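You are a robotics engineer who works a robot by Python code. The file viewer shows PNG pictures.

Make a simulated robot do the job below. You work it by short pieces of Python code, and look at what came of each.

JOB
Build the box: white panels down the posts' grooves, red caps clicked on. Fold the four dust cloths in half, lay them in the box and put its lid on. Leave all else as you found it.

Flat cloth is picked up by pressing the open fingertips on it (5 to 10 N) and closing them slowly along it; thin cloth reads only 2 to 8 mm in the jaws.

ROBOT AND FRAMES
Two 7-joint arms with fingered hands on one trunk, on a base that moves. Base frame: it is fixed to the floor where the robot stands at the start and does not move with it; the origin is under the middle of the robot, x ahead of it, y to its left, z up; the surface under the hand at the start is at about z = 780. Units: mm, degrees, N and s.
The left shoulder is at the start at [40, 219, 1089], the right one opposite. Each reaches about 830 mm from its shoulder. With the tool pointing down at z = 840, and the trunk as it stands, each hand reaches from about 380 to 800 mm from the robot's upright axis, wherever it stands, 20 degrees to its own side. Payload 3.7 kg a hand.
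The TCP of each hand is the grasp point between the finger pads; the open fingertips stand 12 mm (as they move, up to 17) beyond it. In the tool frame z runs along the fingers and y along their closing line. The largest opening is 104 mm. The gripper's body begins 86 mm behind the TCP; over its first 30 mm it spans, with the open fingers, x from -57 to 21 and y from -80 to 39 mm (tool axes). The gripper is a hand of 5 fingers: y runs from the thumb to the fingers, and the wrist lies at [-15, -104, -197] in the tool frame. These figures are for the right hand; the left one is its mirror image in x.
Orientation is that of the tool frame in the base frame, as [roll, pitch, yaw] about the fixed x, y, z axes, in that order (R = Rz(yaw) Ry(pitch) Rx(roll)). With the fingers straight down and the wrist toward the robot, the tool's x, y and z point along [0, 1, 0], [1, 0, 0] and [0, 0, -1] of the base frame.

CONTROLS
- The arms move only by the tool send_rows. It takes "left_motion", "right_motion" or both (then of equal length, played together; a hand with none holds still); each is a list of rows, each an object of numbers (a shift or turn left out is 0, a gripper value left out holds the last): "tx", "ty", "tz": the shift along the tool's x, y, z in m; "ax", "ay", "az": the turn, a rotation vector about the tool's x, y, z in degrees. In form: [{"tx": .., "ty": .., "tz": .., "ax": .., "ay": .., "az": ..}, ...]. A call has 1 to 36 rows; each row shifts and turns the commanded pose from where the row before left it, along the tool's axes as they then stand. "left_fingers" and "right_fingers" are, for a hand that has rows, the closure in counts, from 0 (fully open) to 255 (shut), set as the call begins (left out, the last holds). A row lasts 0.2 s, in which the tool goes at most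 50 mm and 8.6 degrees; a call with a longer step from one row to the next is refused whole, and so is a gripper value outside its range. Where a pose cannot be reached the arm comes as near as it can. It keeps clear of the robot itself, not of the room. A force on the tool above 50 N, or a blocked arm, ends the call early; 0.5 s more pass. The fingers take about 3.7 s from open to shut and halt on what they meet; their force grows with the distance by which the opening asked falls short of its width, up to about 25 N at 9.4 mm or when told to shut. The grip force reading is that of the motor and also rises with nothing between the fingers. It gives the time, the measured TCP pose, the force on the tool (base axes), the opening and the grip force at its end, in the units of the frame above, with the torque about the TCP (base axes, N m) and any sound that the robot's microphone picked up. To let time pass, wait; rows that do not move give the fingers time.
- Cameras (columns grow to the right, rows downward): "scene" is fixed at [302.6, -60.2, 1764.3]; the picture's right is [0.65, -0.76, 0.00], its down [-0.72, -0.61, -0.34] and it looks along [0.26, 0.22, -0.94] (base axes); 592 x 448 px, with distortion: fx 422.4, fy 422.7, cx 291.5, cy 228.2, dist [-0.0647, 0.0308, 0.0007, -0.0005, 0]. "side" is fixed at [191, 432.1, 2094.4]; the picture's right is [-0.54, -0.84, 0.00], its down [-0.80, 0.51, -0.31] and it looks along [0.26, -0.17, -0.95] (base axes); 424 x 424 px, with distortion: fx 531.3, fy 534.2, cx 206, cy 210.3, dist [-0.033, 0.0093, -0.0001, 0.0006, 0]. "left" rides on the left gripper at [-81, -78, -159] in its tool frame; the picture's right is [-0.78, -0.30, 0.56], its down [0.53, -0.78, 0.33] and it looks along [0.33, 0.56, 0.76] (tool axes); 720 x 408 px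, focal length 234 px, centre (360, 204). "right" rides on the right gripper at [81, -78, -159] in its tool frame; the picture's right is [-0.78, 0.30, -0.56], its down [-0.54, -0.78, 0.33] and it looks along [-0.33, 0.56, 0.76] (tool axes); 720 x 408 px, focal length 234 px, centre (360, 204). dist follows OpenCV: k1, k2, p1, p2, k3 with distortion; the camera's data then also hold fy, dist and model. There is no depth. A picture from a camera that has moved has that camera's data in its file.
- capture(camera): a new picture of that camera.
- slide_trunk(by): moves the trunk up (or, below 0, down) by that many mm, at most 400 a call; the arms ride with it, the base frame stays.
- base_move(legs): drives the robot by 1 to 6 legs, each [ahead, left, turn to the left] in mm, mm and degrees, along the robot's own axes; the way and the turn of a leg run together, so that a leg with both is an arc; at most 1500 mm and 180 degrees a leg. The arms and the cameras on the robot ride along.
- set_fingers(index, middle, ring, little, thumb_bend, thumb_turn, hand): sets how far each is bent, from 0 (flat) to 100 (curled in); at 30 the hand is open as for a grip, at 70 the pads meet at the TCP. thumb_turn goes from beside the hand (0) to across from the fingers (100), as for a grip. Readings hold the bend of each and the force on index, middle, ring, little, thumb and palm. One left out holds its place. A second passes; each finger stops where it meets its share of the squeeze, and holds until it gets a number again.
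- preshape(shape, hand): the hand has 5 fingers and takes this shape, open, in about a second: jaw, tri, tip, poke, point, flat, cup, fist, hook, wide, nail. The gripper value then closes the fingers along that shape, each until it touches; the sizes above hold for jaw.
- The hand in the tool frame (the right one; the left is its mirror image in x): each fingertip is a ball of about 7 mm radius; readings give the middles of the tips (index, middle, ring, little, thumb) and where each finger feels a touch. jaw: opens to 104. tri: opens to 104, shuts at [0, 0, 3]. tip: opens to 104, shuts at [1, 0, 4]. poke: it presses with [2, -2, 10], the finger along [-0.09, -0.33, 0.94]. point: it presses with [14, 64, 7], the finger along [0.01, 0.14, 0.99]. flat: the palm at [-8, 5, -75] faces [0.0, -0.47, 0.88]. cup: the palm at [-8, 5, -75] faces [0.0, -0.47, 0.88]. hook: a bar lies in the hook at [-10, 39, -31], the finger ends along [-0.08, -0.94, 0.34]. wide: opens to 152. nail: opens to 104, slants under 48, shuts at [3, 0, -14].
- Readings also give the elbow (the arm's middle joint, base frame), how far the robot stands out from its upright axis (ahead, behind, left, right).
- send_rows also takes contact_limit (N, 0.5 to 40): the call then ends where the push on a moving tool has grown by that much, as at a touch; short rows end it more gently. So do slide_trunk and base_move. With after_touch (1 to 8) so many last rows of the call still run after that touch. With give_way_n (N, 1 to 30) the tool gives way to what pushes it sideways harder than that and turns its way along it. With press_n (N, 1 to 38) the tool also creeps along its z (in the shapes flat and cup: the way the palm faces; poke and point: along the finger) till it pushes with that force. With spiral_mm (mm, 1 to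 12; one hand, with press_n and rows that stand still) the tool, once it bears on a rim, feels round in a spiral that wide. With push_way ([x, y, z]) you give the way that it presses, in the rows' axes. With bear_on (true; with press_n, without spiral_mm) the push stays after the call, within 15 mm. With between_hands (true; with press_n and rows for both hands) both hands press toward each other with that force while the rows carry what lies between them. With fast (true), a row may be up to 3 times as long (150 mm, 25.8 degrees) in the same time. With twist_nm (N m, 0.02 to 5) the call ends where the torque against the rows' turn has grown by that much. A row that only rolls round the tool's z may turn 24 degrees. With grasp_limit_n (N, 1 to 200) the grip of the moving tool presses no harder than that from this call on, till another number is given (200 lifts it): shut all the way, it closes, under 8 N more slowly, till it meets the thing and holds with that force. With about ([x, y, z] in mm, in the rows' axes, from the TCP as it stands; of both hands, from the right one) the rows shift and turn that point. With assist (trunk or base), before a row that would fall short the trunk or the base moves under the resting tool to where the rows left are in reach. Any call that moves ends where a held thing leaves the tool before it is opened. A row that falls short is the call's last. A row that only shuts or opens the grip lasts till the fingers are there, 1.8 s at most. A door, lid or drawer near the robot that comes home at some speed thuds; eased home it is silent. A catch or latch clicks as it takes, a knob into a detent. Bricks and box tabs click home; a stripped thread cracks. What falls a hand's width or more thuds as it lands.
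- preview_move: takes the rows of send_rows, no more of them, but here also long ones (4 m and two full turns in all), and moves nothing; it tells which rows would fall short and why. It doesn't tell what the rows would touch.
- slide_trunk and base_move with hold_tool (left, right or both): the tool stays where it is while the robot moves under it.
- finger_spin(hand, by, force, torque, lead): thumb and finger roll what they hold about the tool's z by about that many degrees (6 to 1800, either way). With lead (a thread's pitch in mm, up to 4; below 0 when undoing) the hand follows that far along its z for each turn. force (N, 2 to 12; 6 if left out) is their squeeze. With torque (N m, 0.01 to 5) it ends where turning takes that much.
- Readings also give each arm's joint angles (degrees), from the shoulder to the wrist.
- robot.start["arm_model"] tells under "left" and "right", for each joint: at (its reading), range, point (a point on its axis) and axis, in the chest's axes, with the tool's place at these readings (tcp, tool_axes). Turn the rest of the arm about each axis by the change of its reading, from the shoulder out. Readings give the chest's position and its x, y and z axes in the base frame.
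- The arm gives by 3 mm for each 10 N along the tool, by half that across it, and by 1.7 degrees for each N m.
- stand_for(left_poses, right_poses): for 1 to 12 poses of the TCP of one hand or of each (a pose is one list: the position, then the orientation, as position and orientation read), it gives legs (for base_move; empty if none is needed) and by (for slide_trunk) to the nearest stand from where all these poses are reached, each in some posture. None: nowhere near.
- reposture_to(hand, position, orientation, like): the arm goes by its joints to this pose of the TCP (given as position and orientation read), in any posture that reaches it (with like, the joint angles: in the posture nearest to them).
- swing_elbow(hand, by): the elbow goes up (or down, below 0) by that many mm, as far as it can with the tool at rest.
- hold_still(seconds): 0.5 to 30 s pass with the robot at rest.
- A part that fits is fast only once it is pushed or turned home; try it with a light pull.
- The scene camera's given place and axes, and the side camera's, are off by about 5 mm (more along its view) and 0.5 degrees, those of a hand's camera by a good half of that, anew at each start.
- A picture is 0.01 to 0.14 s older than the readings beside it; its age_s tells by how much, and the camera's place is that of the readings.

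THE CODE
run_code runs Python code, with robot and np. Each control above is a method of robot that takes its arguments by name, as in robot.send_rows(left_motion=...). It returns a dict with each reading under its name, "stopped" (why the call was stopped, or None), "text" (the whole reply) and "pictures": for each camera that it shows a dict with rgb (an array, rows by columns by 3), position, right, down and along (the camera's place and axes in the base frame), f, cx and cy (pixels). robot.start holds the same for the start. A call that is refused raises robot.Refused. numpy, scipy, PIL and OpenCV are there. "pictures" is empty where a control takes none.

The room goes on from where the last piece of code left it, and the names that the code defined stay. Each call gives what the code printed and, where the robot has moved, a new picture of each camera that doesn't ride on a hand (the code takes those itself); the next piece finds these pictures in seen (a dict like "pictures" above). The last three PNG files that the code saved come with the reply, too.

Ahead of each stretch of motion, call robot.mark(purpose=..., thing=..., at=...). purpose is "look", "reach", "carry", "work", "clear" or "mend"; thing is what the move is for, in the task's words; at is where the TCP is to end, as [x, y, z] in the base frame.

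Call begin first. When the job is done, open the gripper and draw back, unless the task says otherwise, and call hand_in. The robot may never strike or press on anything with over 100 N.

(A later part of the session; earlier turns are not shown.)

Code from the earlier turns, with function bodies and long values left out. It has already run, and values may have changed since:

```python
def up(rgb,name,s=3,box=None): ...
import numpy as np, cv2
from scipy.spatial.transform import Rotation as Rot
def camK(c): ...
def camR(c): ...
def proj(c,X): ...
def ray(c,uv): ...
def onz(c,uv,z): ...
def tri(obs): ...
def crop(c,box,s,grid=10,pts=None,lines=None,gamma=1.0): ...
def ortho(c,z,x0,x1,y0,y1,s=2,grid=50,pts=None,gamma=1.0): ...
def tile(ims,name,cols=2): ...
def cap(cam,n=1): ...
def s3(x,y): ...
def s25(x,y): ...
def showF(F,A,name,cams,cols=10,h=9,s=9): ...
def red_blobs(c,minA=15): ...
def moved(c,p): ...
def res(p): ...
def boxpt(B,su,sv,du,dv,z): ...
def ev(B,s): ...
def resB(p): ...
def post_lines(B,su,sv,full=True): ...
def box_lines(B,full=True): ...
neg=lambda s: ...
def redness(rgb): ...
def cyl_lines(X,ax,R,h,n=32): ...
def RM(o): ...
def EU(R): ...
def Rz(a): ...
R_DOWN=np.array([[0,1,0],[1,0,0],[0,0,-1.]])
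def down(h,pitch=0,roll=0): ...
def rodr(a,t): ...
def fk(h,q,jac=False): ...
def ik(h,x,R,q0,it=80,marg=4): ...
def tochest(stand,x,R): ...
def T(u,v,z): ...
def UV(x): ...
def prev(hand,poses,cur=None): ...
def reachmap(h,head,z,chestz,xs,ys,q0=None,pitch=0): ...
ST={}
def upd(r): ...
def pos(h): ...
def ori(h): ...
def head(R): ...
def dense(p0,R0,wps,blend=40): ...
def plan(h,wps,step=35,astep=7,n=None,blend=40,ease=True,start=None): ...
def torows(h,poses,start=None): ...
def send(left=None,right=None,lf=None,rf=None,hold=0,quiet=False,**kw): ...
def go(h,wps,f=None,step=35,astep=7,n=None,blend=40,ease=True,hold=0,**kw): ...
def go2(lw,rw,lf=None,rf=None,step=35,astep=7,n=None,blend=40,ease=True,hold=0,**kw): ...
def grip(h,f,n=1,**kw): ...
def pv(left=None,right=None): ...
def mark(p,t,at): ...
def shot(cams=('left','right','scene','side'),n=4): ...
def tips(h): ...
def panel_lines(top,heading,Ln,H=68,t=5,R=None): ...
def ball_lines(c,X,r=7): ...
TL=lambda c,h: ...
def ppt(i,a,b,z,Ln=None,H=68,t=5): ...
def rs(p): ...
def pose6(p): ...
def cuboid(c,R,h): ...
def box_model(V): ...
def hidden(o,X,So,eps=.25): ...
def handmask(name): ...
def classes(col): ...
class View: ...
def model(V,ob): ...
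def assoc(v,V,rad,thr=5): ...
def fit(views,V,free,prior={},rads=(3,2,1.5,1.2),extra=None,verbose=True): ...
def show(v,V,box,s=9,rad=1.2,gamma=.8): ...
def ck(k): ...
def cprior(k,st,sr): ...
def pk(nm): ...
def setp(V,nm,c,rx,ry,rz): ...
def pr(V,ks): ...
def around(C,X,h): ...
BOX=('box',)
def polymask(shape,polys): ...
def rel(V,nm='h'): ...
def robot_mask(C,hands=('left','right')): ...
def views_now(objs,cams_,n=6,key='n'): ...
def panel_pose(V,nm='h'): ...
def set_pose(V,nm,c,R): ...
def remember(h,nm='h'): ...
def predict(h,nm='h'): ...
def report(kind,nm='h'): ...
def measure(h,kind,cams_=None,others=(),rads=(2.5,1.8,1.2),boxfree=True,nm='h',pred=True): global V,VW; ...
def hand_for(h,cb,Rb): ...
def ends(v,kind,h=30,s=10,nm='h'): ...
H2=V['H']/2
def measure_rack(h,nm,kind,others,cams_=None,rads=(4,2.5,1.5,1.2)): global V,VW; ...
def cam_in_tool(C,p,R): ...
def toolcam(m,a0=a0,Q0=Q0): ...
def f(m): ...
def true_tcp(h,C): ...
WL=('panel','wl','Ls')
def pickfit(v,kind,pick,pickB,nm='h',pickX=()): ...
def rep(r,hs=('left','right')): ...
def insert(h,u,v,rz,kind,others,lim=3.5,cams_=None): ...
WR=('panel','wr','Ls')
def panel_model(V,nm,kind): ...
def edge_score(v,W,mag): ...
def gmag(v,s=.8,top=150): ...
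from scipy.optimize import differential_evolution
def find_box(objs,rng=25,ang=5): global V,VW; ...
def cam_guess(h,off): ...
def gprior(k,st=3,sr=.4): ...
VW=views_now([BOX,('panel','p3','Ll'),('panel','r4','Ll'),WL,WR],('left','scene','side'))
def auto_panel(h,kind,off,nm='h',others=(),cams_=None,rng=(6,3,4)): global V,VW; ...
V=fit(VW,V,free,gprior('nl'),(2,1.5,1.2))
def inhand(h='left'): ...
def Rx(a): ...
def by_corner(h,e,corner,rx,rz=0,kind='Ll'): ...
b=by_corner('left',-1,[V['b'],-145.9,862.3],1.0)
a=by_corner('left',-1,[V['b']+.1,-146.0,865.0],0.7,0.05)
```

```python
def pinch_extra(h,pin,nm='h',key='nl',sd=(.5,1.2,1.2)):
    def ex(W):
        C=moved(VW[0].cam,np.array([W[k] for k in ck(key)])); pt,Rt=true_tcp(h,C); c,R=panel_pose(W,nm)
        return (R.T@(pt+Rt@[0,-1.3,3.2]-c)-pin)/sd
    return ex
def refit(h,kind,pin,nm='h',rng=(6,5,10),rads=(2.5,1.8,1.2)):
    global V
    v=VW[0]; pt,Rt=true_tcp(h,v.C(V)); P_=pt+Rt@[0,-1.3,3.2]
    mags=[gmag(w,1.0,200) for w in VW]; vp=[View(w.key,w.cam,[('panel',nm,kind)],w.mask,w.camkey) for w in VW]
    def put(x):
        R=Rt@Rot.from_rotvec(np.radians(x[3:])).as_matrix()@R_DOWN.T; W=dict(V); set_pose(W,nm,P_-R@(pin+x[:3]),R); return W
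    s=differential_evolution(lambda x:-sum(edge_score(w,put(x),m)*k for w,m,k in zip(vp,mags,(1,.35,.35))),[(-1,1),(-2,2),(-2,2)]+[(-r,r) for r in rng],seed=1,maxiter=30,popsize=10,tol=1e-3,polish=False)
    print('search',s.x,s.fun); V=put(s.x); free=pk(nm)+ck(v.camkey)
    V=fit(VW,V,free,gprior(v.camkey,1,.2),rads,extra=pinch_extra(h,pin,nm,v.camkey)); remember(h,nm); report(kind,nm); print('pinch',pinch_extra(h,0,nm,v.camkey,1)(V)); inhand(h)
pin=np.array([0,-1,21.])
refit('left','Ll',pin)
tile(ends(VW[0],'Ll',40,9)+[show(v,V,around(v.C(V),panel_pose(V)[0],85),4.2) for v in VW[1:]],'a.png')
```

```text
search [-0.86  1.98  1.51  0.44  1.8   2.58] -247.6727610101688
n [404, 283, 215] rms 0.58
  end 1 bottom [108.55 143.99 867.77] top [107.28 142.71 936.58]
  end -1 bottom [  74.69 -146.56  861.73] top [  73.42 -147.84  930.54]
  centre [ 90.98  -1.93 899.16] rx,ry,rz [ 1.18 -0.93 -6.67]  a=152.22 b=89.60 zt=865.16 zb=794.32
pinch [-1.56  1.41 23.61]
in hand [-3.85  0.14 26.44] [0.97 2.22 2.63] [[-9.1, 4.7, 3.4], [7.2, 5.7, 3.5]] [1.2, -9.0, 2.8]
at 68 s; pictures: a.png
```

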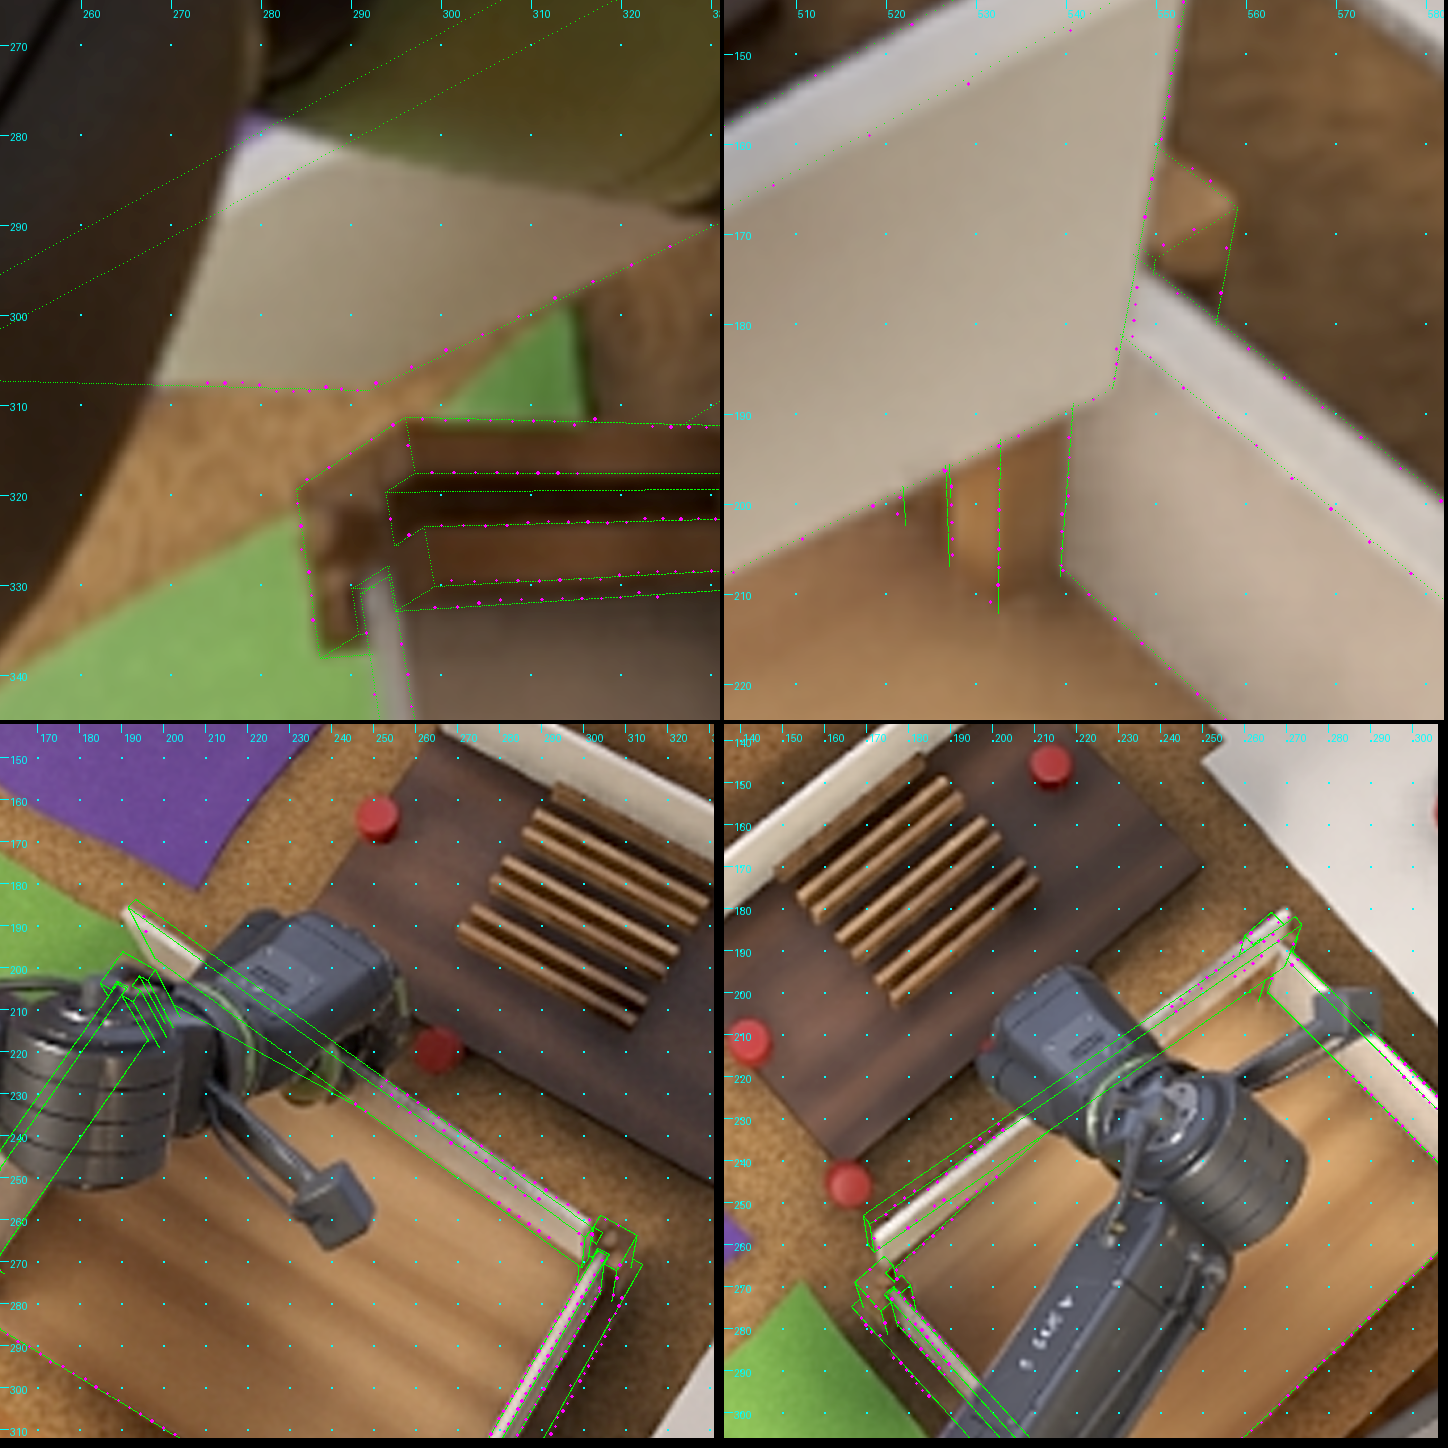

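```python
mark('mend','steady the grip on the long white panel',pos('left')+[0,0,12])
r=go('left',[(pos('left')+[0,0,12],None)],n=3,ease=False)
print(ST['left_fingertips'],ST['left_bend'])
r=upd(robot.set_fingers(ring=97,little=97,hand='left')); rep(r,('left',)); print(ST['left_fingertips'],ST['left_bend'])
def look_panel(h,kind,others,pin,cams_=None,rng=(6,5,10)):
    global VW
    predict(h); VW=views_now([BOX,('panel','h',kind)]+list(others),cams_ or (h,'scene','side')); refit(h,kind,pin,rng=rng)
    tile(ends(VW[0],kind,40,9)+[show(v,V,around(v.C(V),panel_pose(V)[0],85),4.2) for v in VW[1:]],'a.png')
look_panel('left','Ll',[WL,WR],np.array([-.5,0,22.]))
```

```text
t=69.6 left p=[474.9 213.6 936.8] uv=[502.47 136.68] head=6.34 z=[0.035, -0.015, -0.999] F=[0.0, 0.0, -0.9] M=[-0.01, -0.02, 0.01] w=0.0 gf=25.3 ff=[7.8, 15.1, 0.0, 0.0, 22.9, 0.0] q=[95.0, 58.2, -87.1, 123.8, 59.2, -81.6, 73.9]
  > left_touch: [[-10.1, 0.9, 2.6], [8.2, 2.5, 3.1], -, -, [0.6, -4.1, 3.5]]
  > left joints allow a turn about the tool's z of: [220.0, -110.0]
  elbow left [ 295.03  437.23 1106.1 ]
[[-9.7, 6.7, 3.4], [7.2, 5.7, 3.5], [25.1, -4.9, -65.4], [37.6, -4.6, -71.6], [1.2, -9.0, 2.8]] [70.0, 70.0, 100.0, 100.0, 69.0, 100.0]
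t=70.5 left p=[474.8 213.5 936.6] uv=[502.35 136.6 ] head=6.34 z=[0.035, -0.015, -0.999] F=[0.0, -0.3, -0.8] M=[0.04, 0.0, 0.02] w=3.6 gf=22.5 ff=[8.8, 13.7, 0.0, 0.0, 22.4, 0.0] q=[95.0, 58.2, -87.1, 123.8, 59.2, -81.6, 73.9]
  > left_mean force: [-0.03, -0.15, -0.84]
  > left_touch: [[-9.7, 1.7, 2.9], [10.1, 2.4, 3.1], -, -, [0.9, -2.9, 3.2]]
  > right_mean force: [0.07, -0.14, -0.18]
  elbow left [ 295.03  437.23 1106.1 ]
[[-9.7, 6.7, 3.4], [9.7, 6.7, 2.9], [22.8, -10.7, -58.4], [35.2, -10.0, -65.1], [1.2, -9.0, 2.8]] [70.0, 70.0, 98.0, 99.0, 69.0, 100.0]
search [-0.14 -1.19 -1.44  0.98  2.61 -0.4 ] -268.7097505836477
n [448, 291, 227] rms 0.5
  end 1 bottom [ 99.8  146.61 880.96] top [ 98.65 145.32 949.78]
  end -1 bottom [  80.51 -145.28  875.19] top [  79.37 -146.57  944.  ]
  centre [ 89.58   0.02 912.48] rx,ry,rz [ 1.13 -0.88 -3.8 ]  a=152.22 b=89.60 zt=865.16 zb=794.32
pinch [-0.95 -1.01 21.7 ]
in hand [-1.05 -0.4  24.14] [ 1.02  2.24 -0.24] [[-9.7, 6.7, 3.4], [9.7, 6.7, 2.9]] [1.2, -9.0, 2.8]
at 71 s; pictures: scene, side, a.png
```

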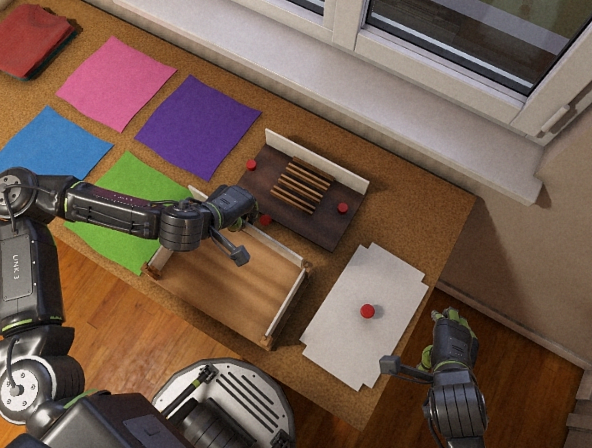

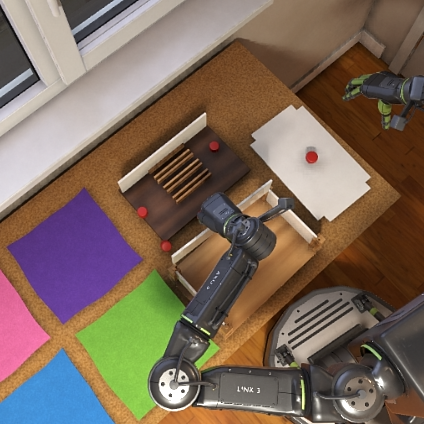

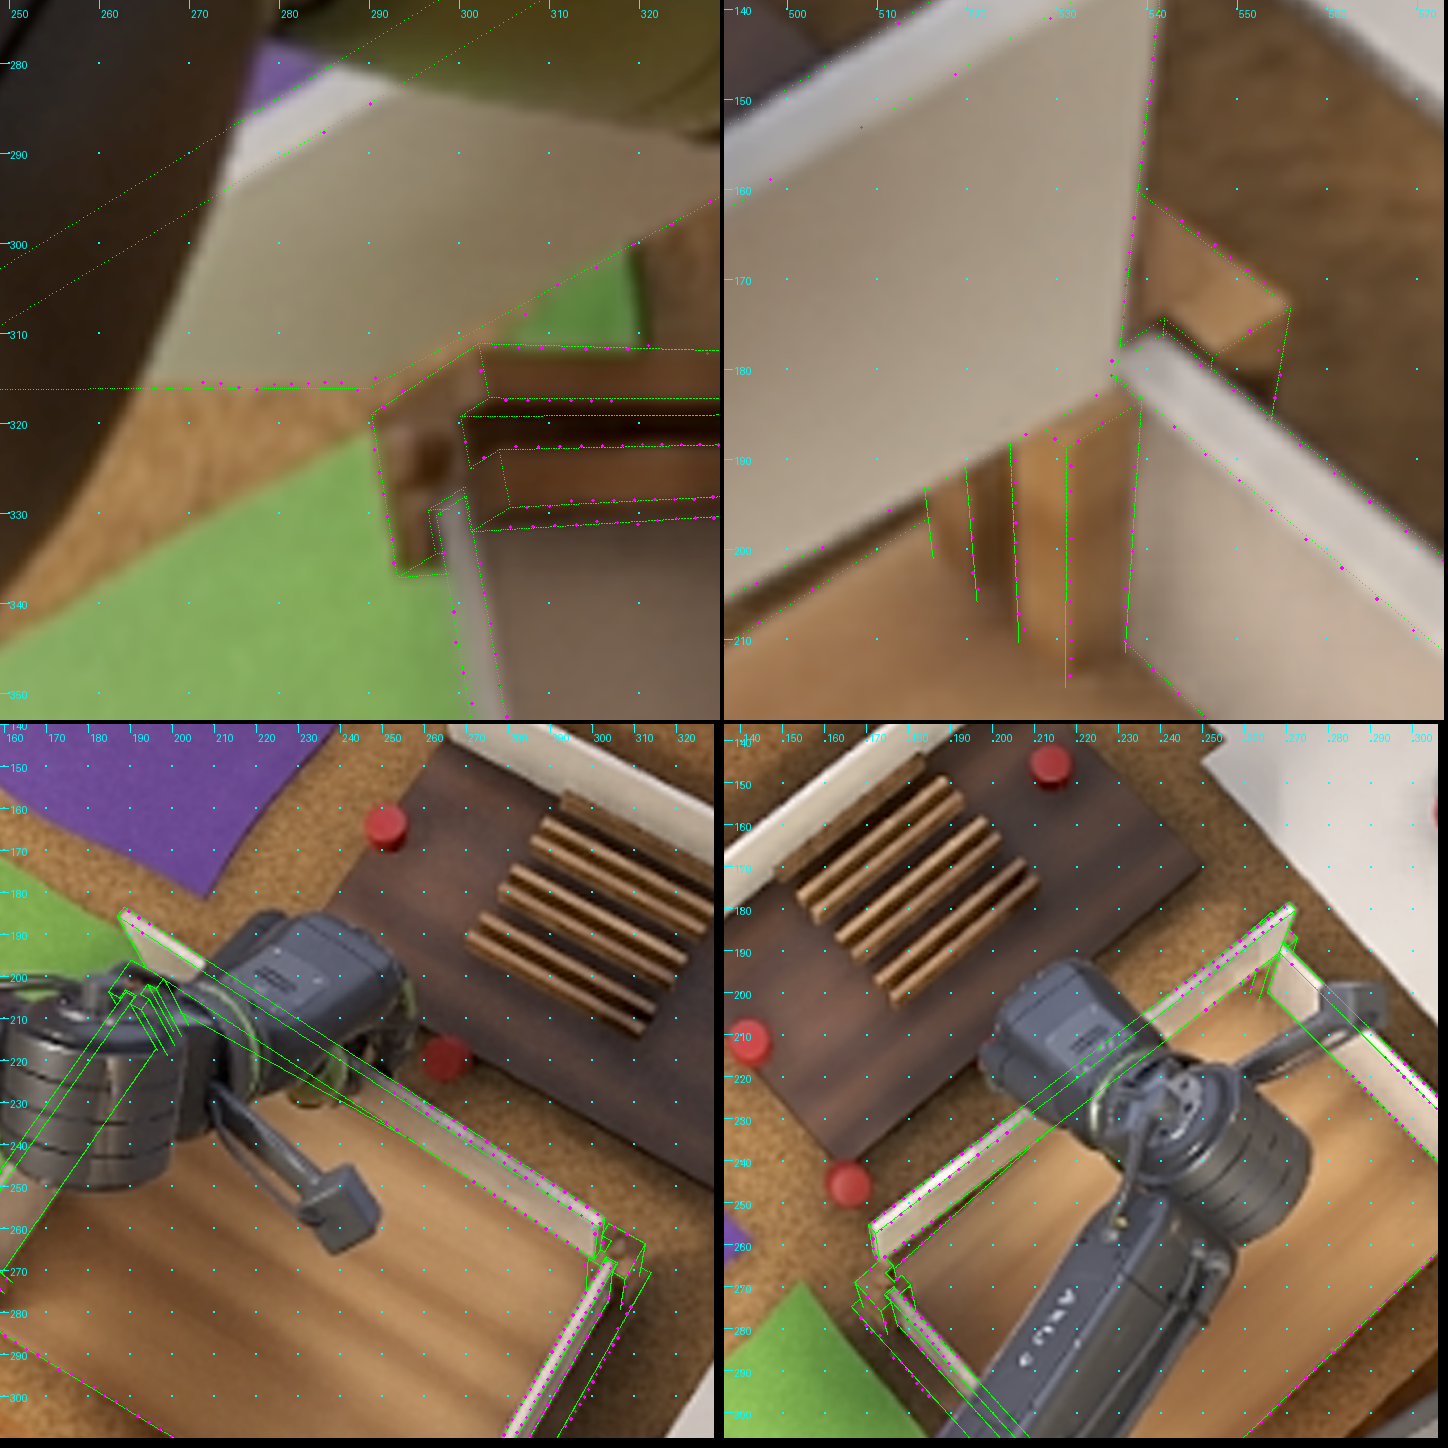

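```python
mark('work','first long white panel down the far grooves',pos('left')-[0,0,82])
a=by_corner('left',-1,[V['b'],-145.9,868.2],1.0,0)
r=go('left',[a],n=4,ease=False,hold=1)
def remeasure(h,kind,others,pin,cams_=None,rads=(3,2,1.2)):
    global V,VW
    predict(h); VW=views_now([BOX,('panel','h',kind)]+list(others),cams_ or (h,'scene','side')); key=VW[0].camkey
    V=fit(VW,V,pk('h')+ck(key),gprior(key,1.5,.25),rads,extra=pinch_extra(h,pin,'h',key,(1,2,2))); remember(h); report(kind); print('pinch',pinch_extra(h,0,'h',key,1)(V)); inhand(h)
    tile(ends(VW[0],kind,30,12)+[show(v,V,around(v.C(V),panel_pose(V)[0],85),4.2) for v in VW[1:]],'a.png')
pin=np.array([-.9,-1,21.7]); remeasure('left','Ll',[WL,WR],pin)
```

```text
t=71.9 left p=[475.2 213.4 929.3] uv=[502.73 136.44] head=10.12 z=[0.022, -0.014, -1.0] F=[0.0, -0.1, -0.8] M=[0.01, -0.01, 0.02] w=3.6 gf=22.5 ff=[8.7, 13.6, 0.1, 0.0, 22.4, 0.0] q=[94.3, 56.7, -87.6, 123.3, 58.2, -84.1, 77.9]
  > left_touch: [[-10.3, 1.8, 3.1], [10.7, 1.2, 3.7], -, -, [0.6, -4.5, 3.4]]
  > left joints allow a turn about the tool's z of: [220.0, -110.0]
  elbow left [ 301.26  431.18 1103.8 ]
n [437, 280, 218] rms 0.49
  end 1 bottom [ 89.62 146.41 872.99] top [ 89.72 144.66 941.8 ]
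  end -1 bottom [  90.21 -146.07  865.51] top [  90.31 -147.83  934.33]
  centre [ 89.96  -0.71 903.66] rx,ry,rz [1.46 0.08 0.12]  a=152.22 b=89.60 zt=865.16 zb=794.32
pinch [-1.65 -0.37 22.91]
in hand [-1.64 -0.18 25.68] [ 1.18  2.47 -0.36] [[-9.7, 6.7, 3.4], [9.7, 6.7, 2.9]] [1.2, -9.0, 2.8]
at 72 s; pictures: scene, side, a.png
```

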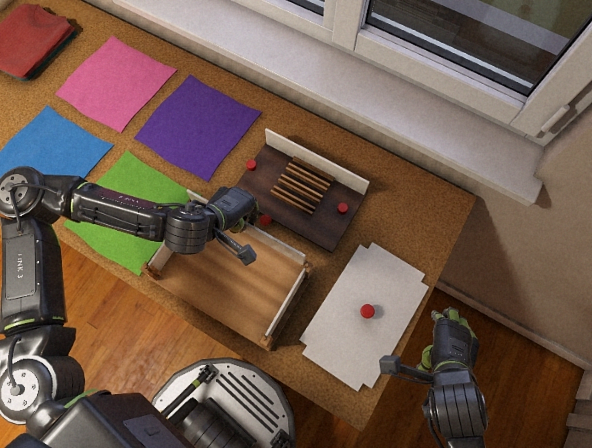

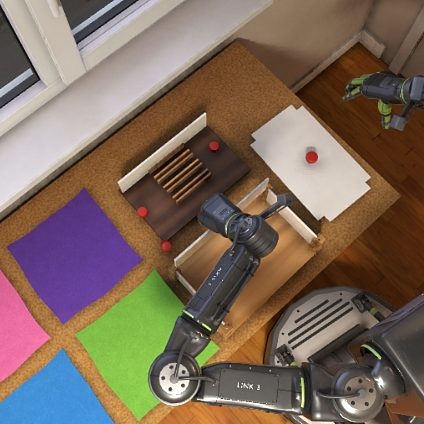

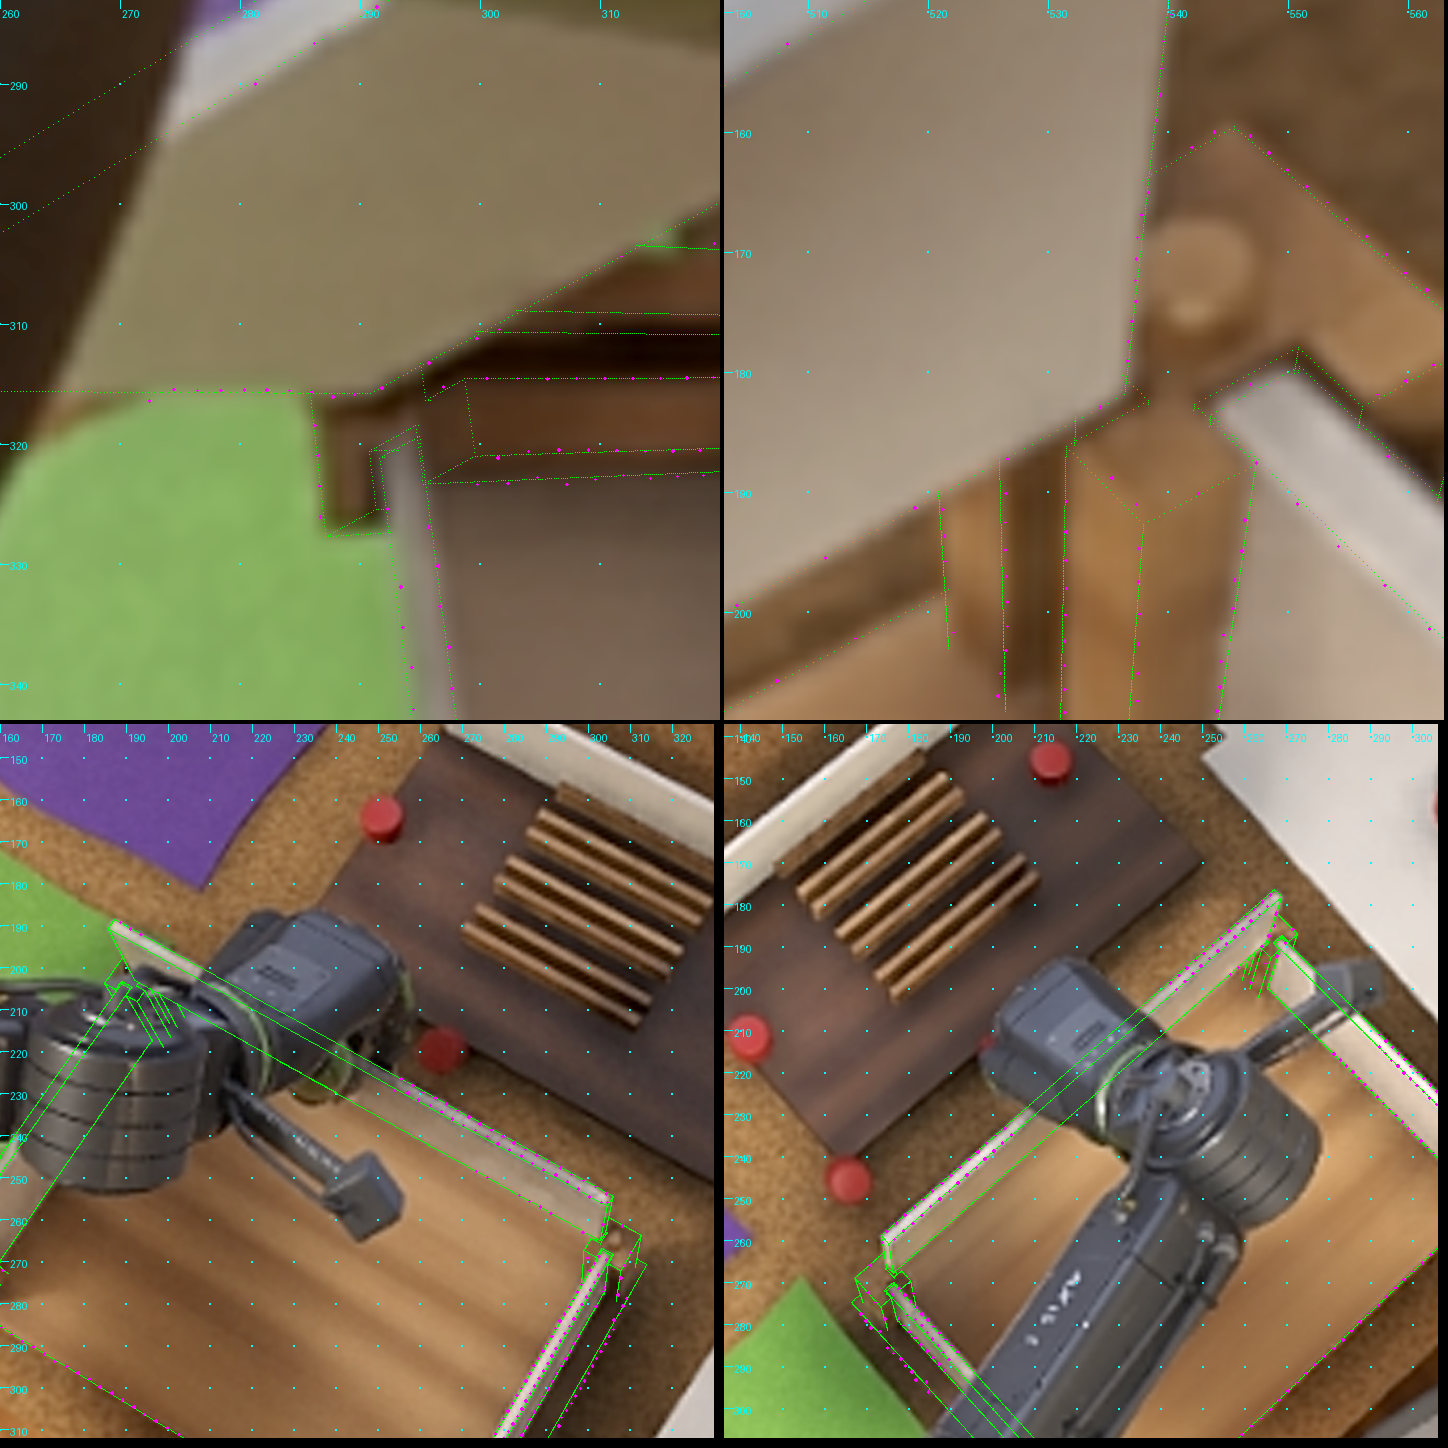

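```python
def bx(u,v,z): return Rz(V['th'])@np.array([u,v,z],float)
p=pos('left');R=ori('left')
r=send([(p+bx(-.35,0,-1),R),(p+bx(-.35,0,-3),R),(p+bx(-.35,0,-5),R)],contact_limit=2.5)
remeasure('left','Ll',[WL,WR],pin)
```

```text
t=73.0 left p=[475.2 213.2 924. ] uv=[502.7  136.24] head=10.02 z=[0.022, -0.012, -1.0] F=[0.1, -0.1, -0.6] M=[0.01, 0.04, 0.03] w=3.6 gf=22.2 ff=[8.7, 13.5, 0.1, 0.0, 22.4, 0.0] q=[93.6, 56.7, -87.9, 123.4, 57.4, -83.7, 78.2]
  > left_touch: [[-10.8, 1.8, 2.7], [9.8, 1.1, 3.0], -, -, [1.7, -4.1, 3.4]]
  > left joints allow a turn about the tool's z of: [220.0, -110.0]
  elbow left [ 301.13  431.   1102.  ]
n [428, 281, 213] rms 0.48
  end 1 bottom [ 89.53 146.29 868.26] top [ 89.81 144.28 937.07]
  end -1 bottom [  90.47 -146.16  859.69] top [  90.75 -148.18  928.5 ]
  centre [ 90.14  -0.94 898.38] rx,ry,rz [1.68 0.22 0.19]  a=152.22 b=89.60 zt=865.16 zb=794.32
pinch [-1.7  -0.23 22.93]
in hand [-1.72  0.03 25.66] [ 1.33  2.58 -0.53] [[-9.7, 6.7, 3.4], [9.7, 6.7, 2.9]] [1.2, -9.0, 2.8]
at 73 s; pictures: scene, side, a.png
```

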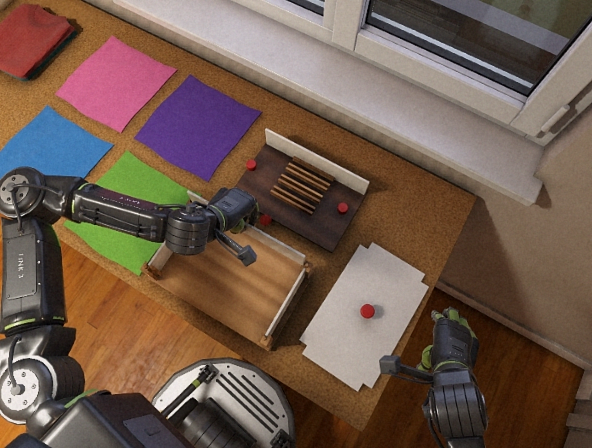

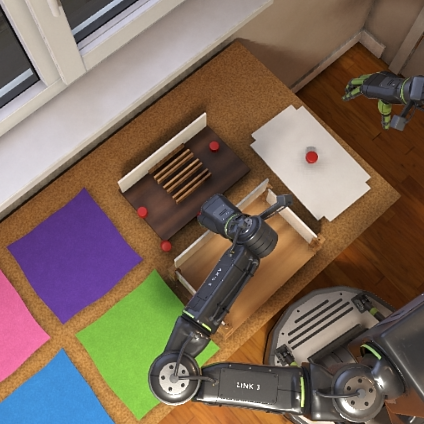

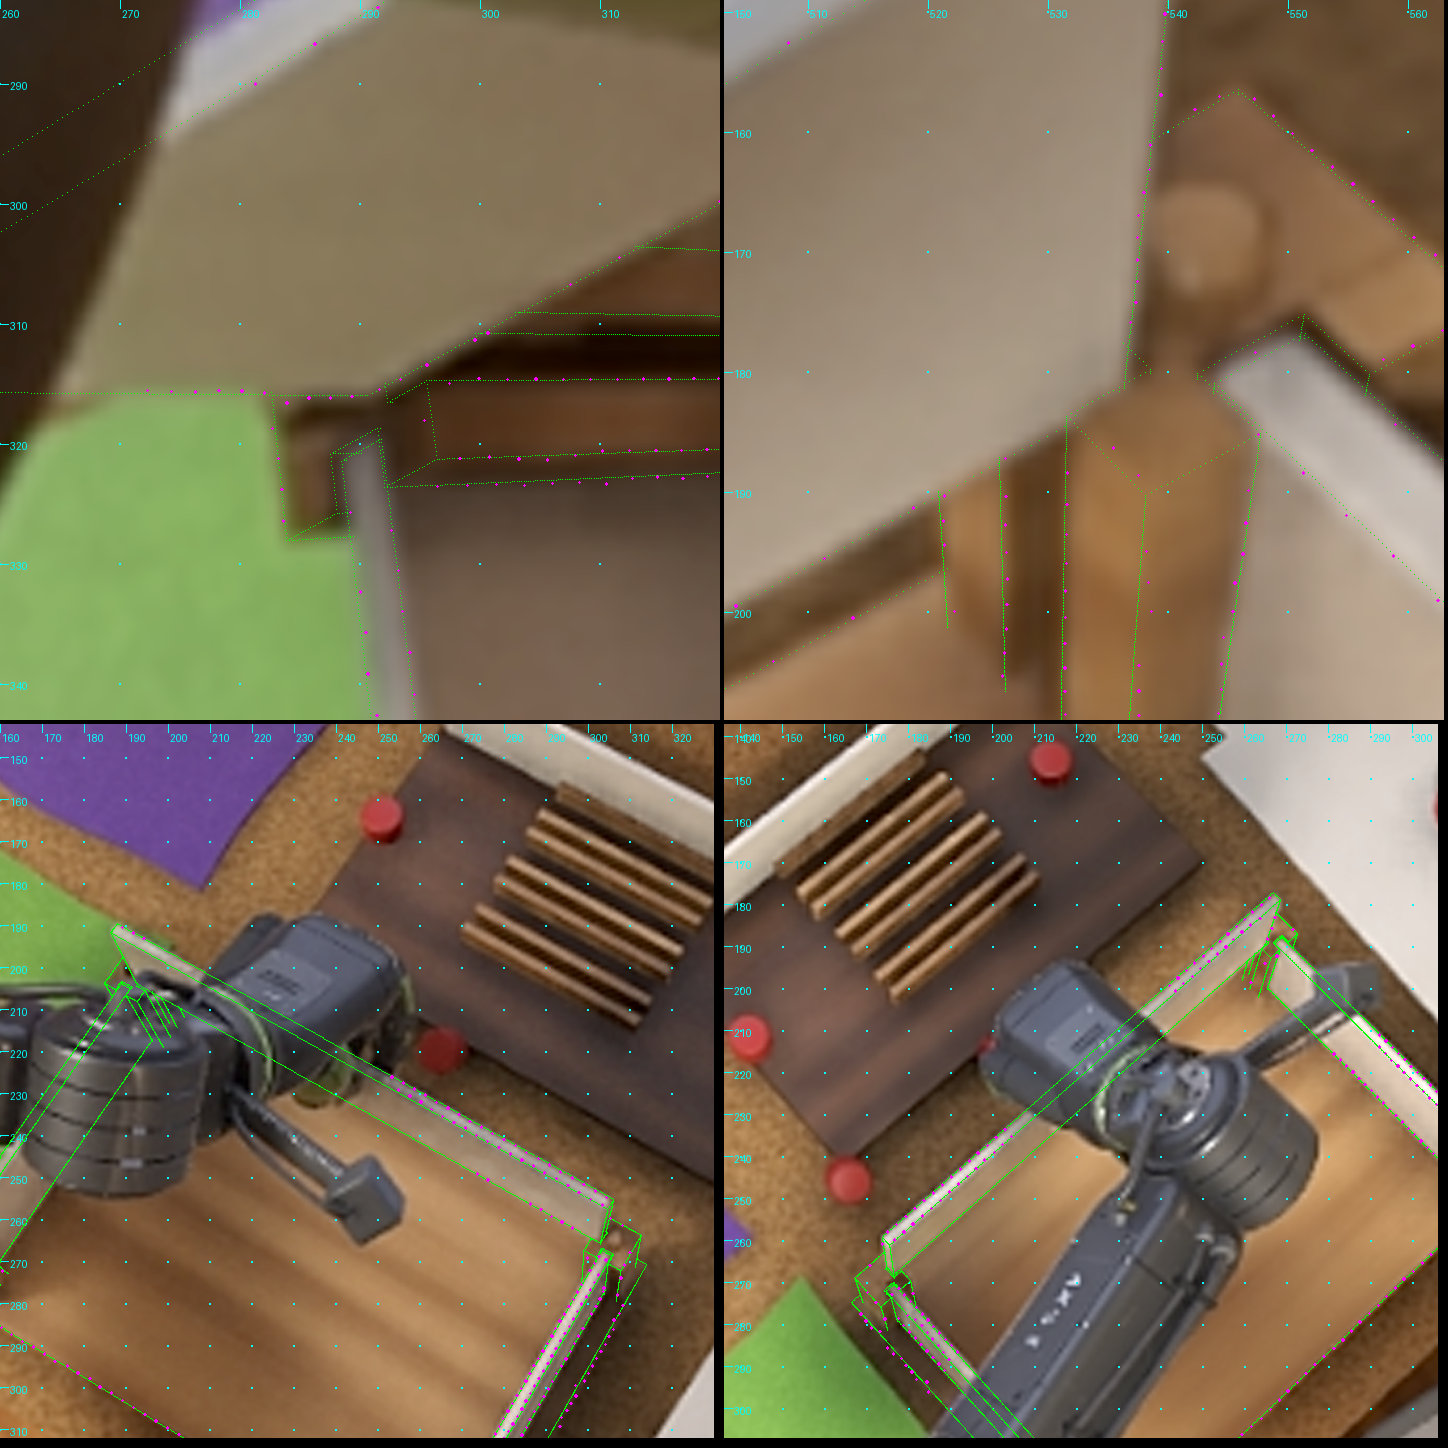

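```python
def turn_about(h,P,Rw,d=(0,0,0),start=None):
    p,R=(pos(h),ori(h)) if start is None else start
    return P+Rw@(p-P)+d,Rw@R
c,R=panel_pose(V); Pc=c+R@[0,-V['Ll']/2,-H2]-(true_tcp('left',VW[0].C(V))[0]-pos('left'))
Rb=Rz(V['th']); a=turn_about('left',Pc,Rb@Rx(-1.4)@Rb.T,bx(-.15,0,-1.5))
pl=plan('left',[a],n=4,ease=False); pl+=[(a[0]-[0,0,3],a[1])]
r=send(pl,contact_limit=2.5)
remeasure('left','Ll',[WL,WR],pin)
```

```text
STOPPED: stopped in row 5 (left hand): the force on the tool changed by as much as was asked; the commanded pose now lies on the row's line, as far along as the tool got
t=74.9 left p=[474.9 213.8 916.8] uv=[502.5  136.88] head=10.14 z=[0.023, -0.042, -0.999] F=[0.7, -2.5, 0.3] M=[0.06, 0.02, 0.0] w=3.6 gf=23.1 ff=[8.1, 15.0, 0.0, 0.0, 22.7, 0.1] q=[92.2, 58.0, -87.7, 123.7, 56.8, -81.5, 78.6]
  > left_touch: [[-9.9, 1.7, 2.5], [9.9, 1.9, 2.5], -, -, [1.3, -4.4, 2.8]]
  > left joints allow a turn about the tool's z of: [230.0, -110.0]
  > stopped in row 5 (left hand): the force on the tool changed by as much as was asked; the commanded pose now lies on the row's line, as far along as the tool got
  elbow left [ 297.01  436.92 1096.9 ]
n [426, 281, 220] rms 0.5
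  end 1 bottom [ 88.74 147.58 864.41] top [ 88.78 144.3  933.17]
  end -1 bottom [  90.14 -144.67  850.48] top [  90.18 -147.94  919.24]
  centre [ 89.46  -0.18 891.82] rx,ry,rz [2.73 0.02 0.27]  a=152.22 b=89.60 zt=865.16 zb=794.32
pinch [-1.34 -0.42 22.37]
in hand [-0.88 -0.36 25.04] [ 0.92  5.33 -0.5 ] [[-9.7, 6.7, 3.4], [9.7, 6.7, 2.9]] [1.2, -9.0, 2.8]
at 75 s; pictures: scene, side, a.png
```

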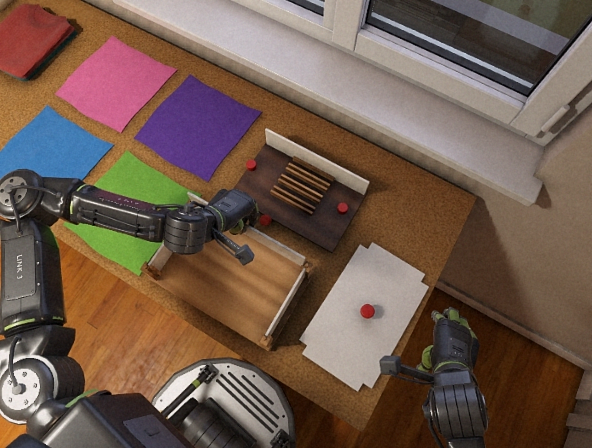

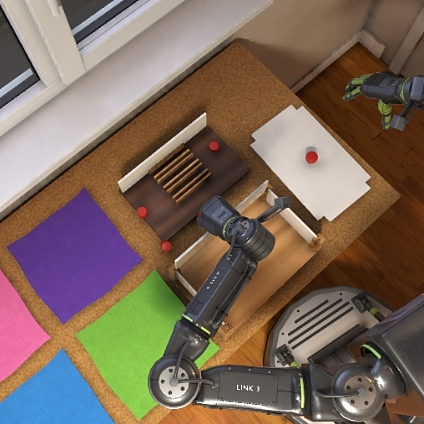

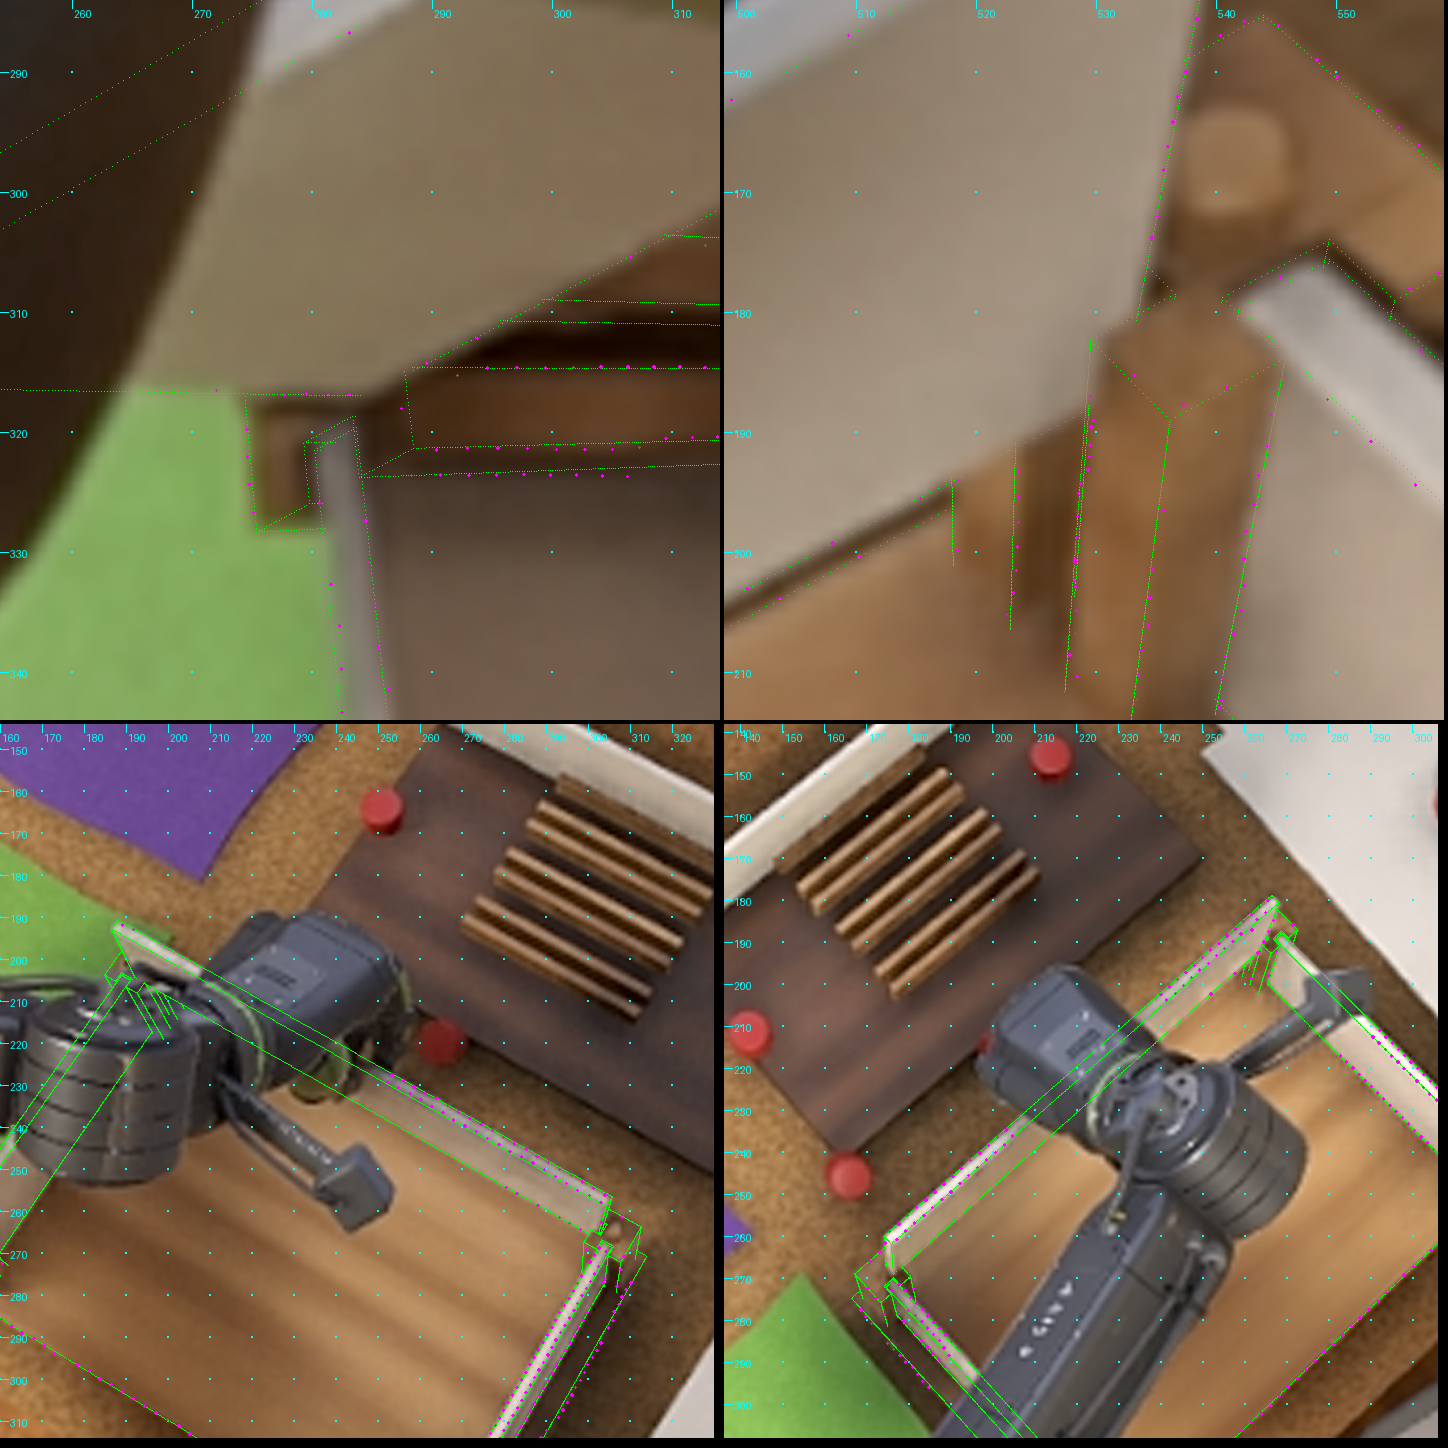

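```python
p=pos('left');R=ori('left')
r=send([(p+bx(.1,-.5,1.6),R),(p+bx(.5,-1.2,1.8),Rz(-.1)@R)],contact_limit=3)
remeasure('left','Ll',[WL,WR],pin)
```

```text
t=75.5 left p=[474.6 214.  918. ] uv=[502.23 137.12] head=10.14 z=[0.023, -0.042, -0.999] F=[0.6, -1.4, -0.2] M=[0.07, -0.01, 0.0] w=3.6 gf=22.9 ff=[8.0, 14.8, 0.0, 0.0, 22.7, 0.0] q=[92.3, 58.0, -87.6, 123.7, 57.0, -81.7, 78.6]
  > left_touch: [[-9.6, 2.3, 2.8], [10.0, 1.4, 3.4], -, -, [0.5, -4.7, 2.9]]
  > left joints allow a turn about the tool's z of: [220.0, -110.0]
  elbow left [ 296.91  436.93 1098.  ]
n [418, 281, 222] rms 0.5
  end 1 bottom [ 88.64 147.45 864.72] top [ 88.29 144.5  933.49]
  end -1 bottom [  90.16 -144.86  852.17] top [  89.8  -147.81  920.94]
  centre [ 89.22  -0.18 892.83] rx,ry,rz [ 2.46 -0.31  0.28]  a=152.22 b=89.60 zt=865.16 zb=794.32
pinch [-1.35 -0.43 22.42]
in hand [-1.12 -0.34 25.24] [ 0.59  5.06 -0.51] [[-9.7, 6.7, 3.4], [9.7, 6.7, 2.9]] [1.2, -9.0, 2.8]
at 76 s; pictures: scene, side, a.png
```

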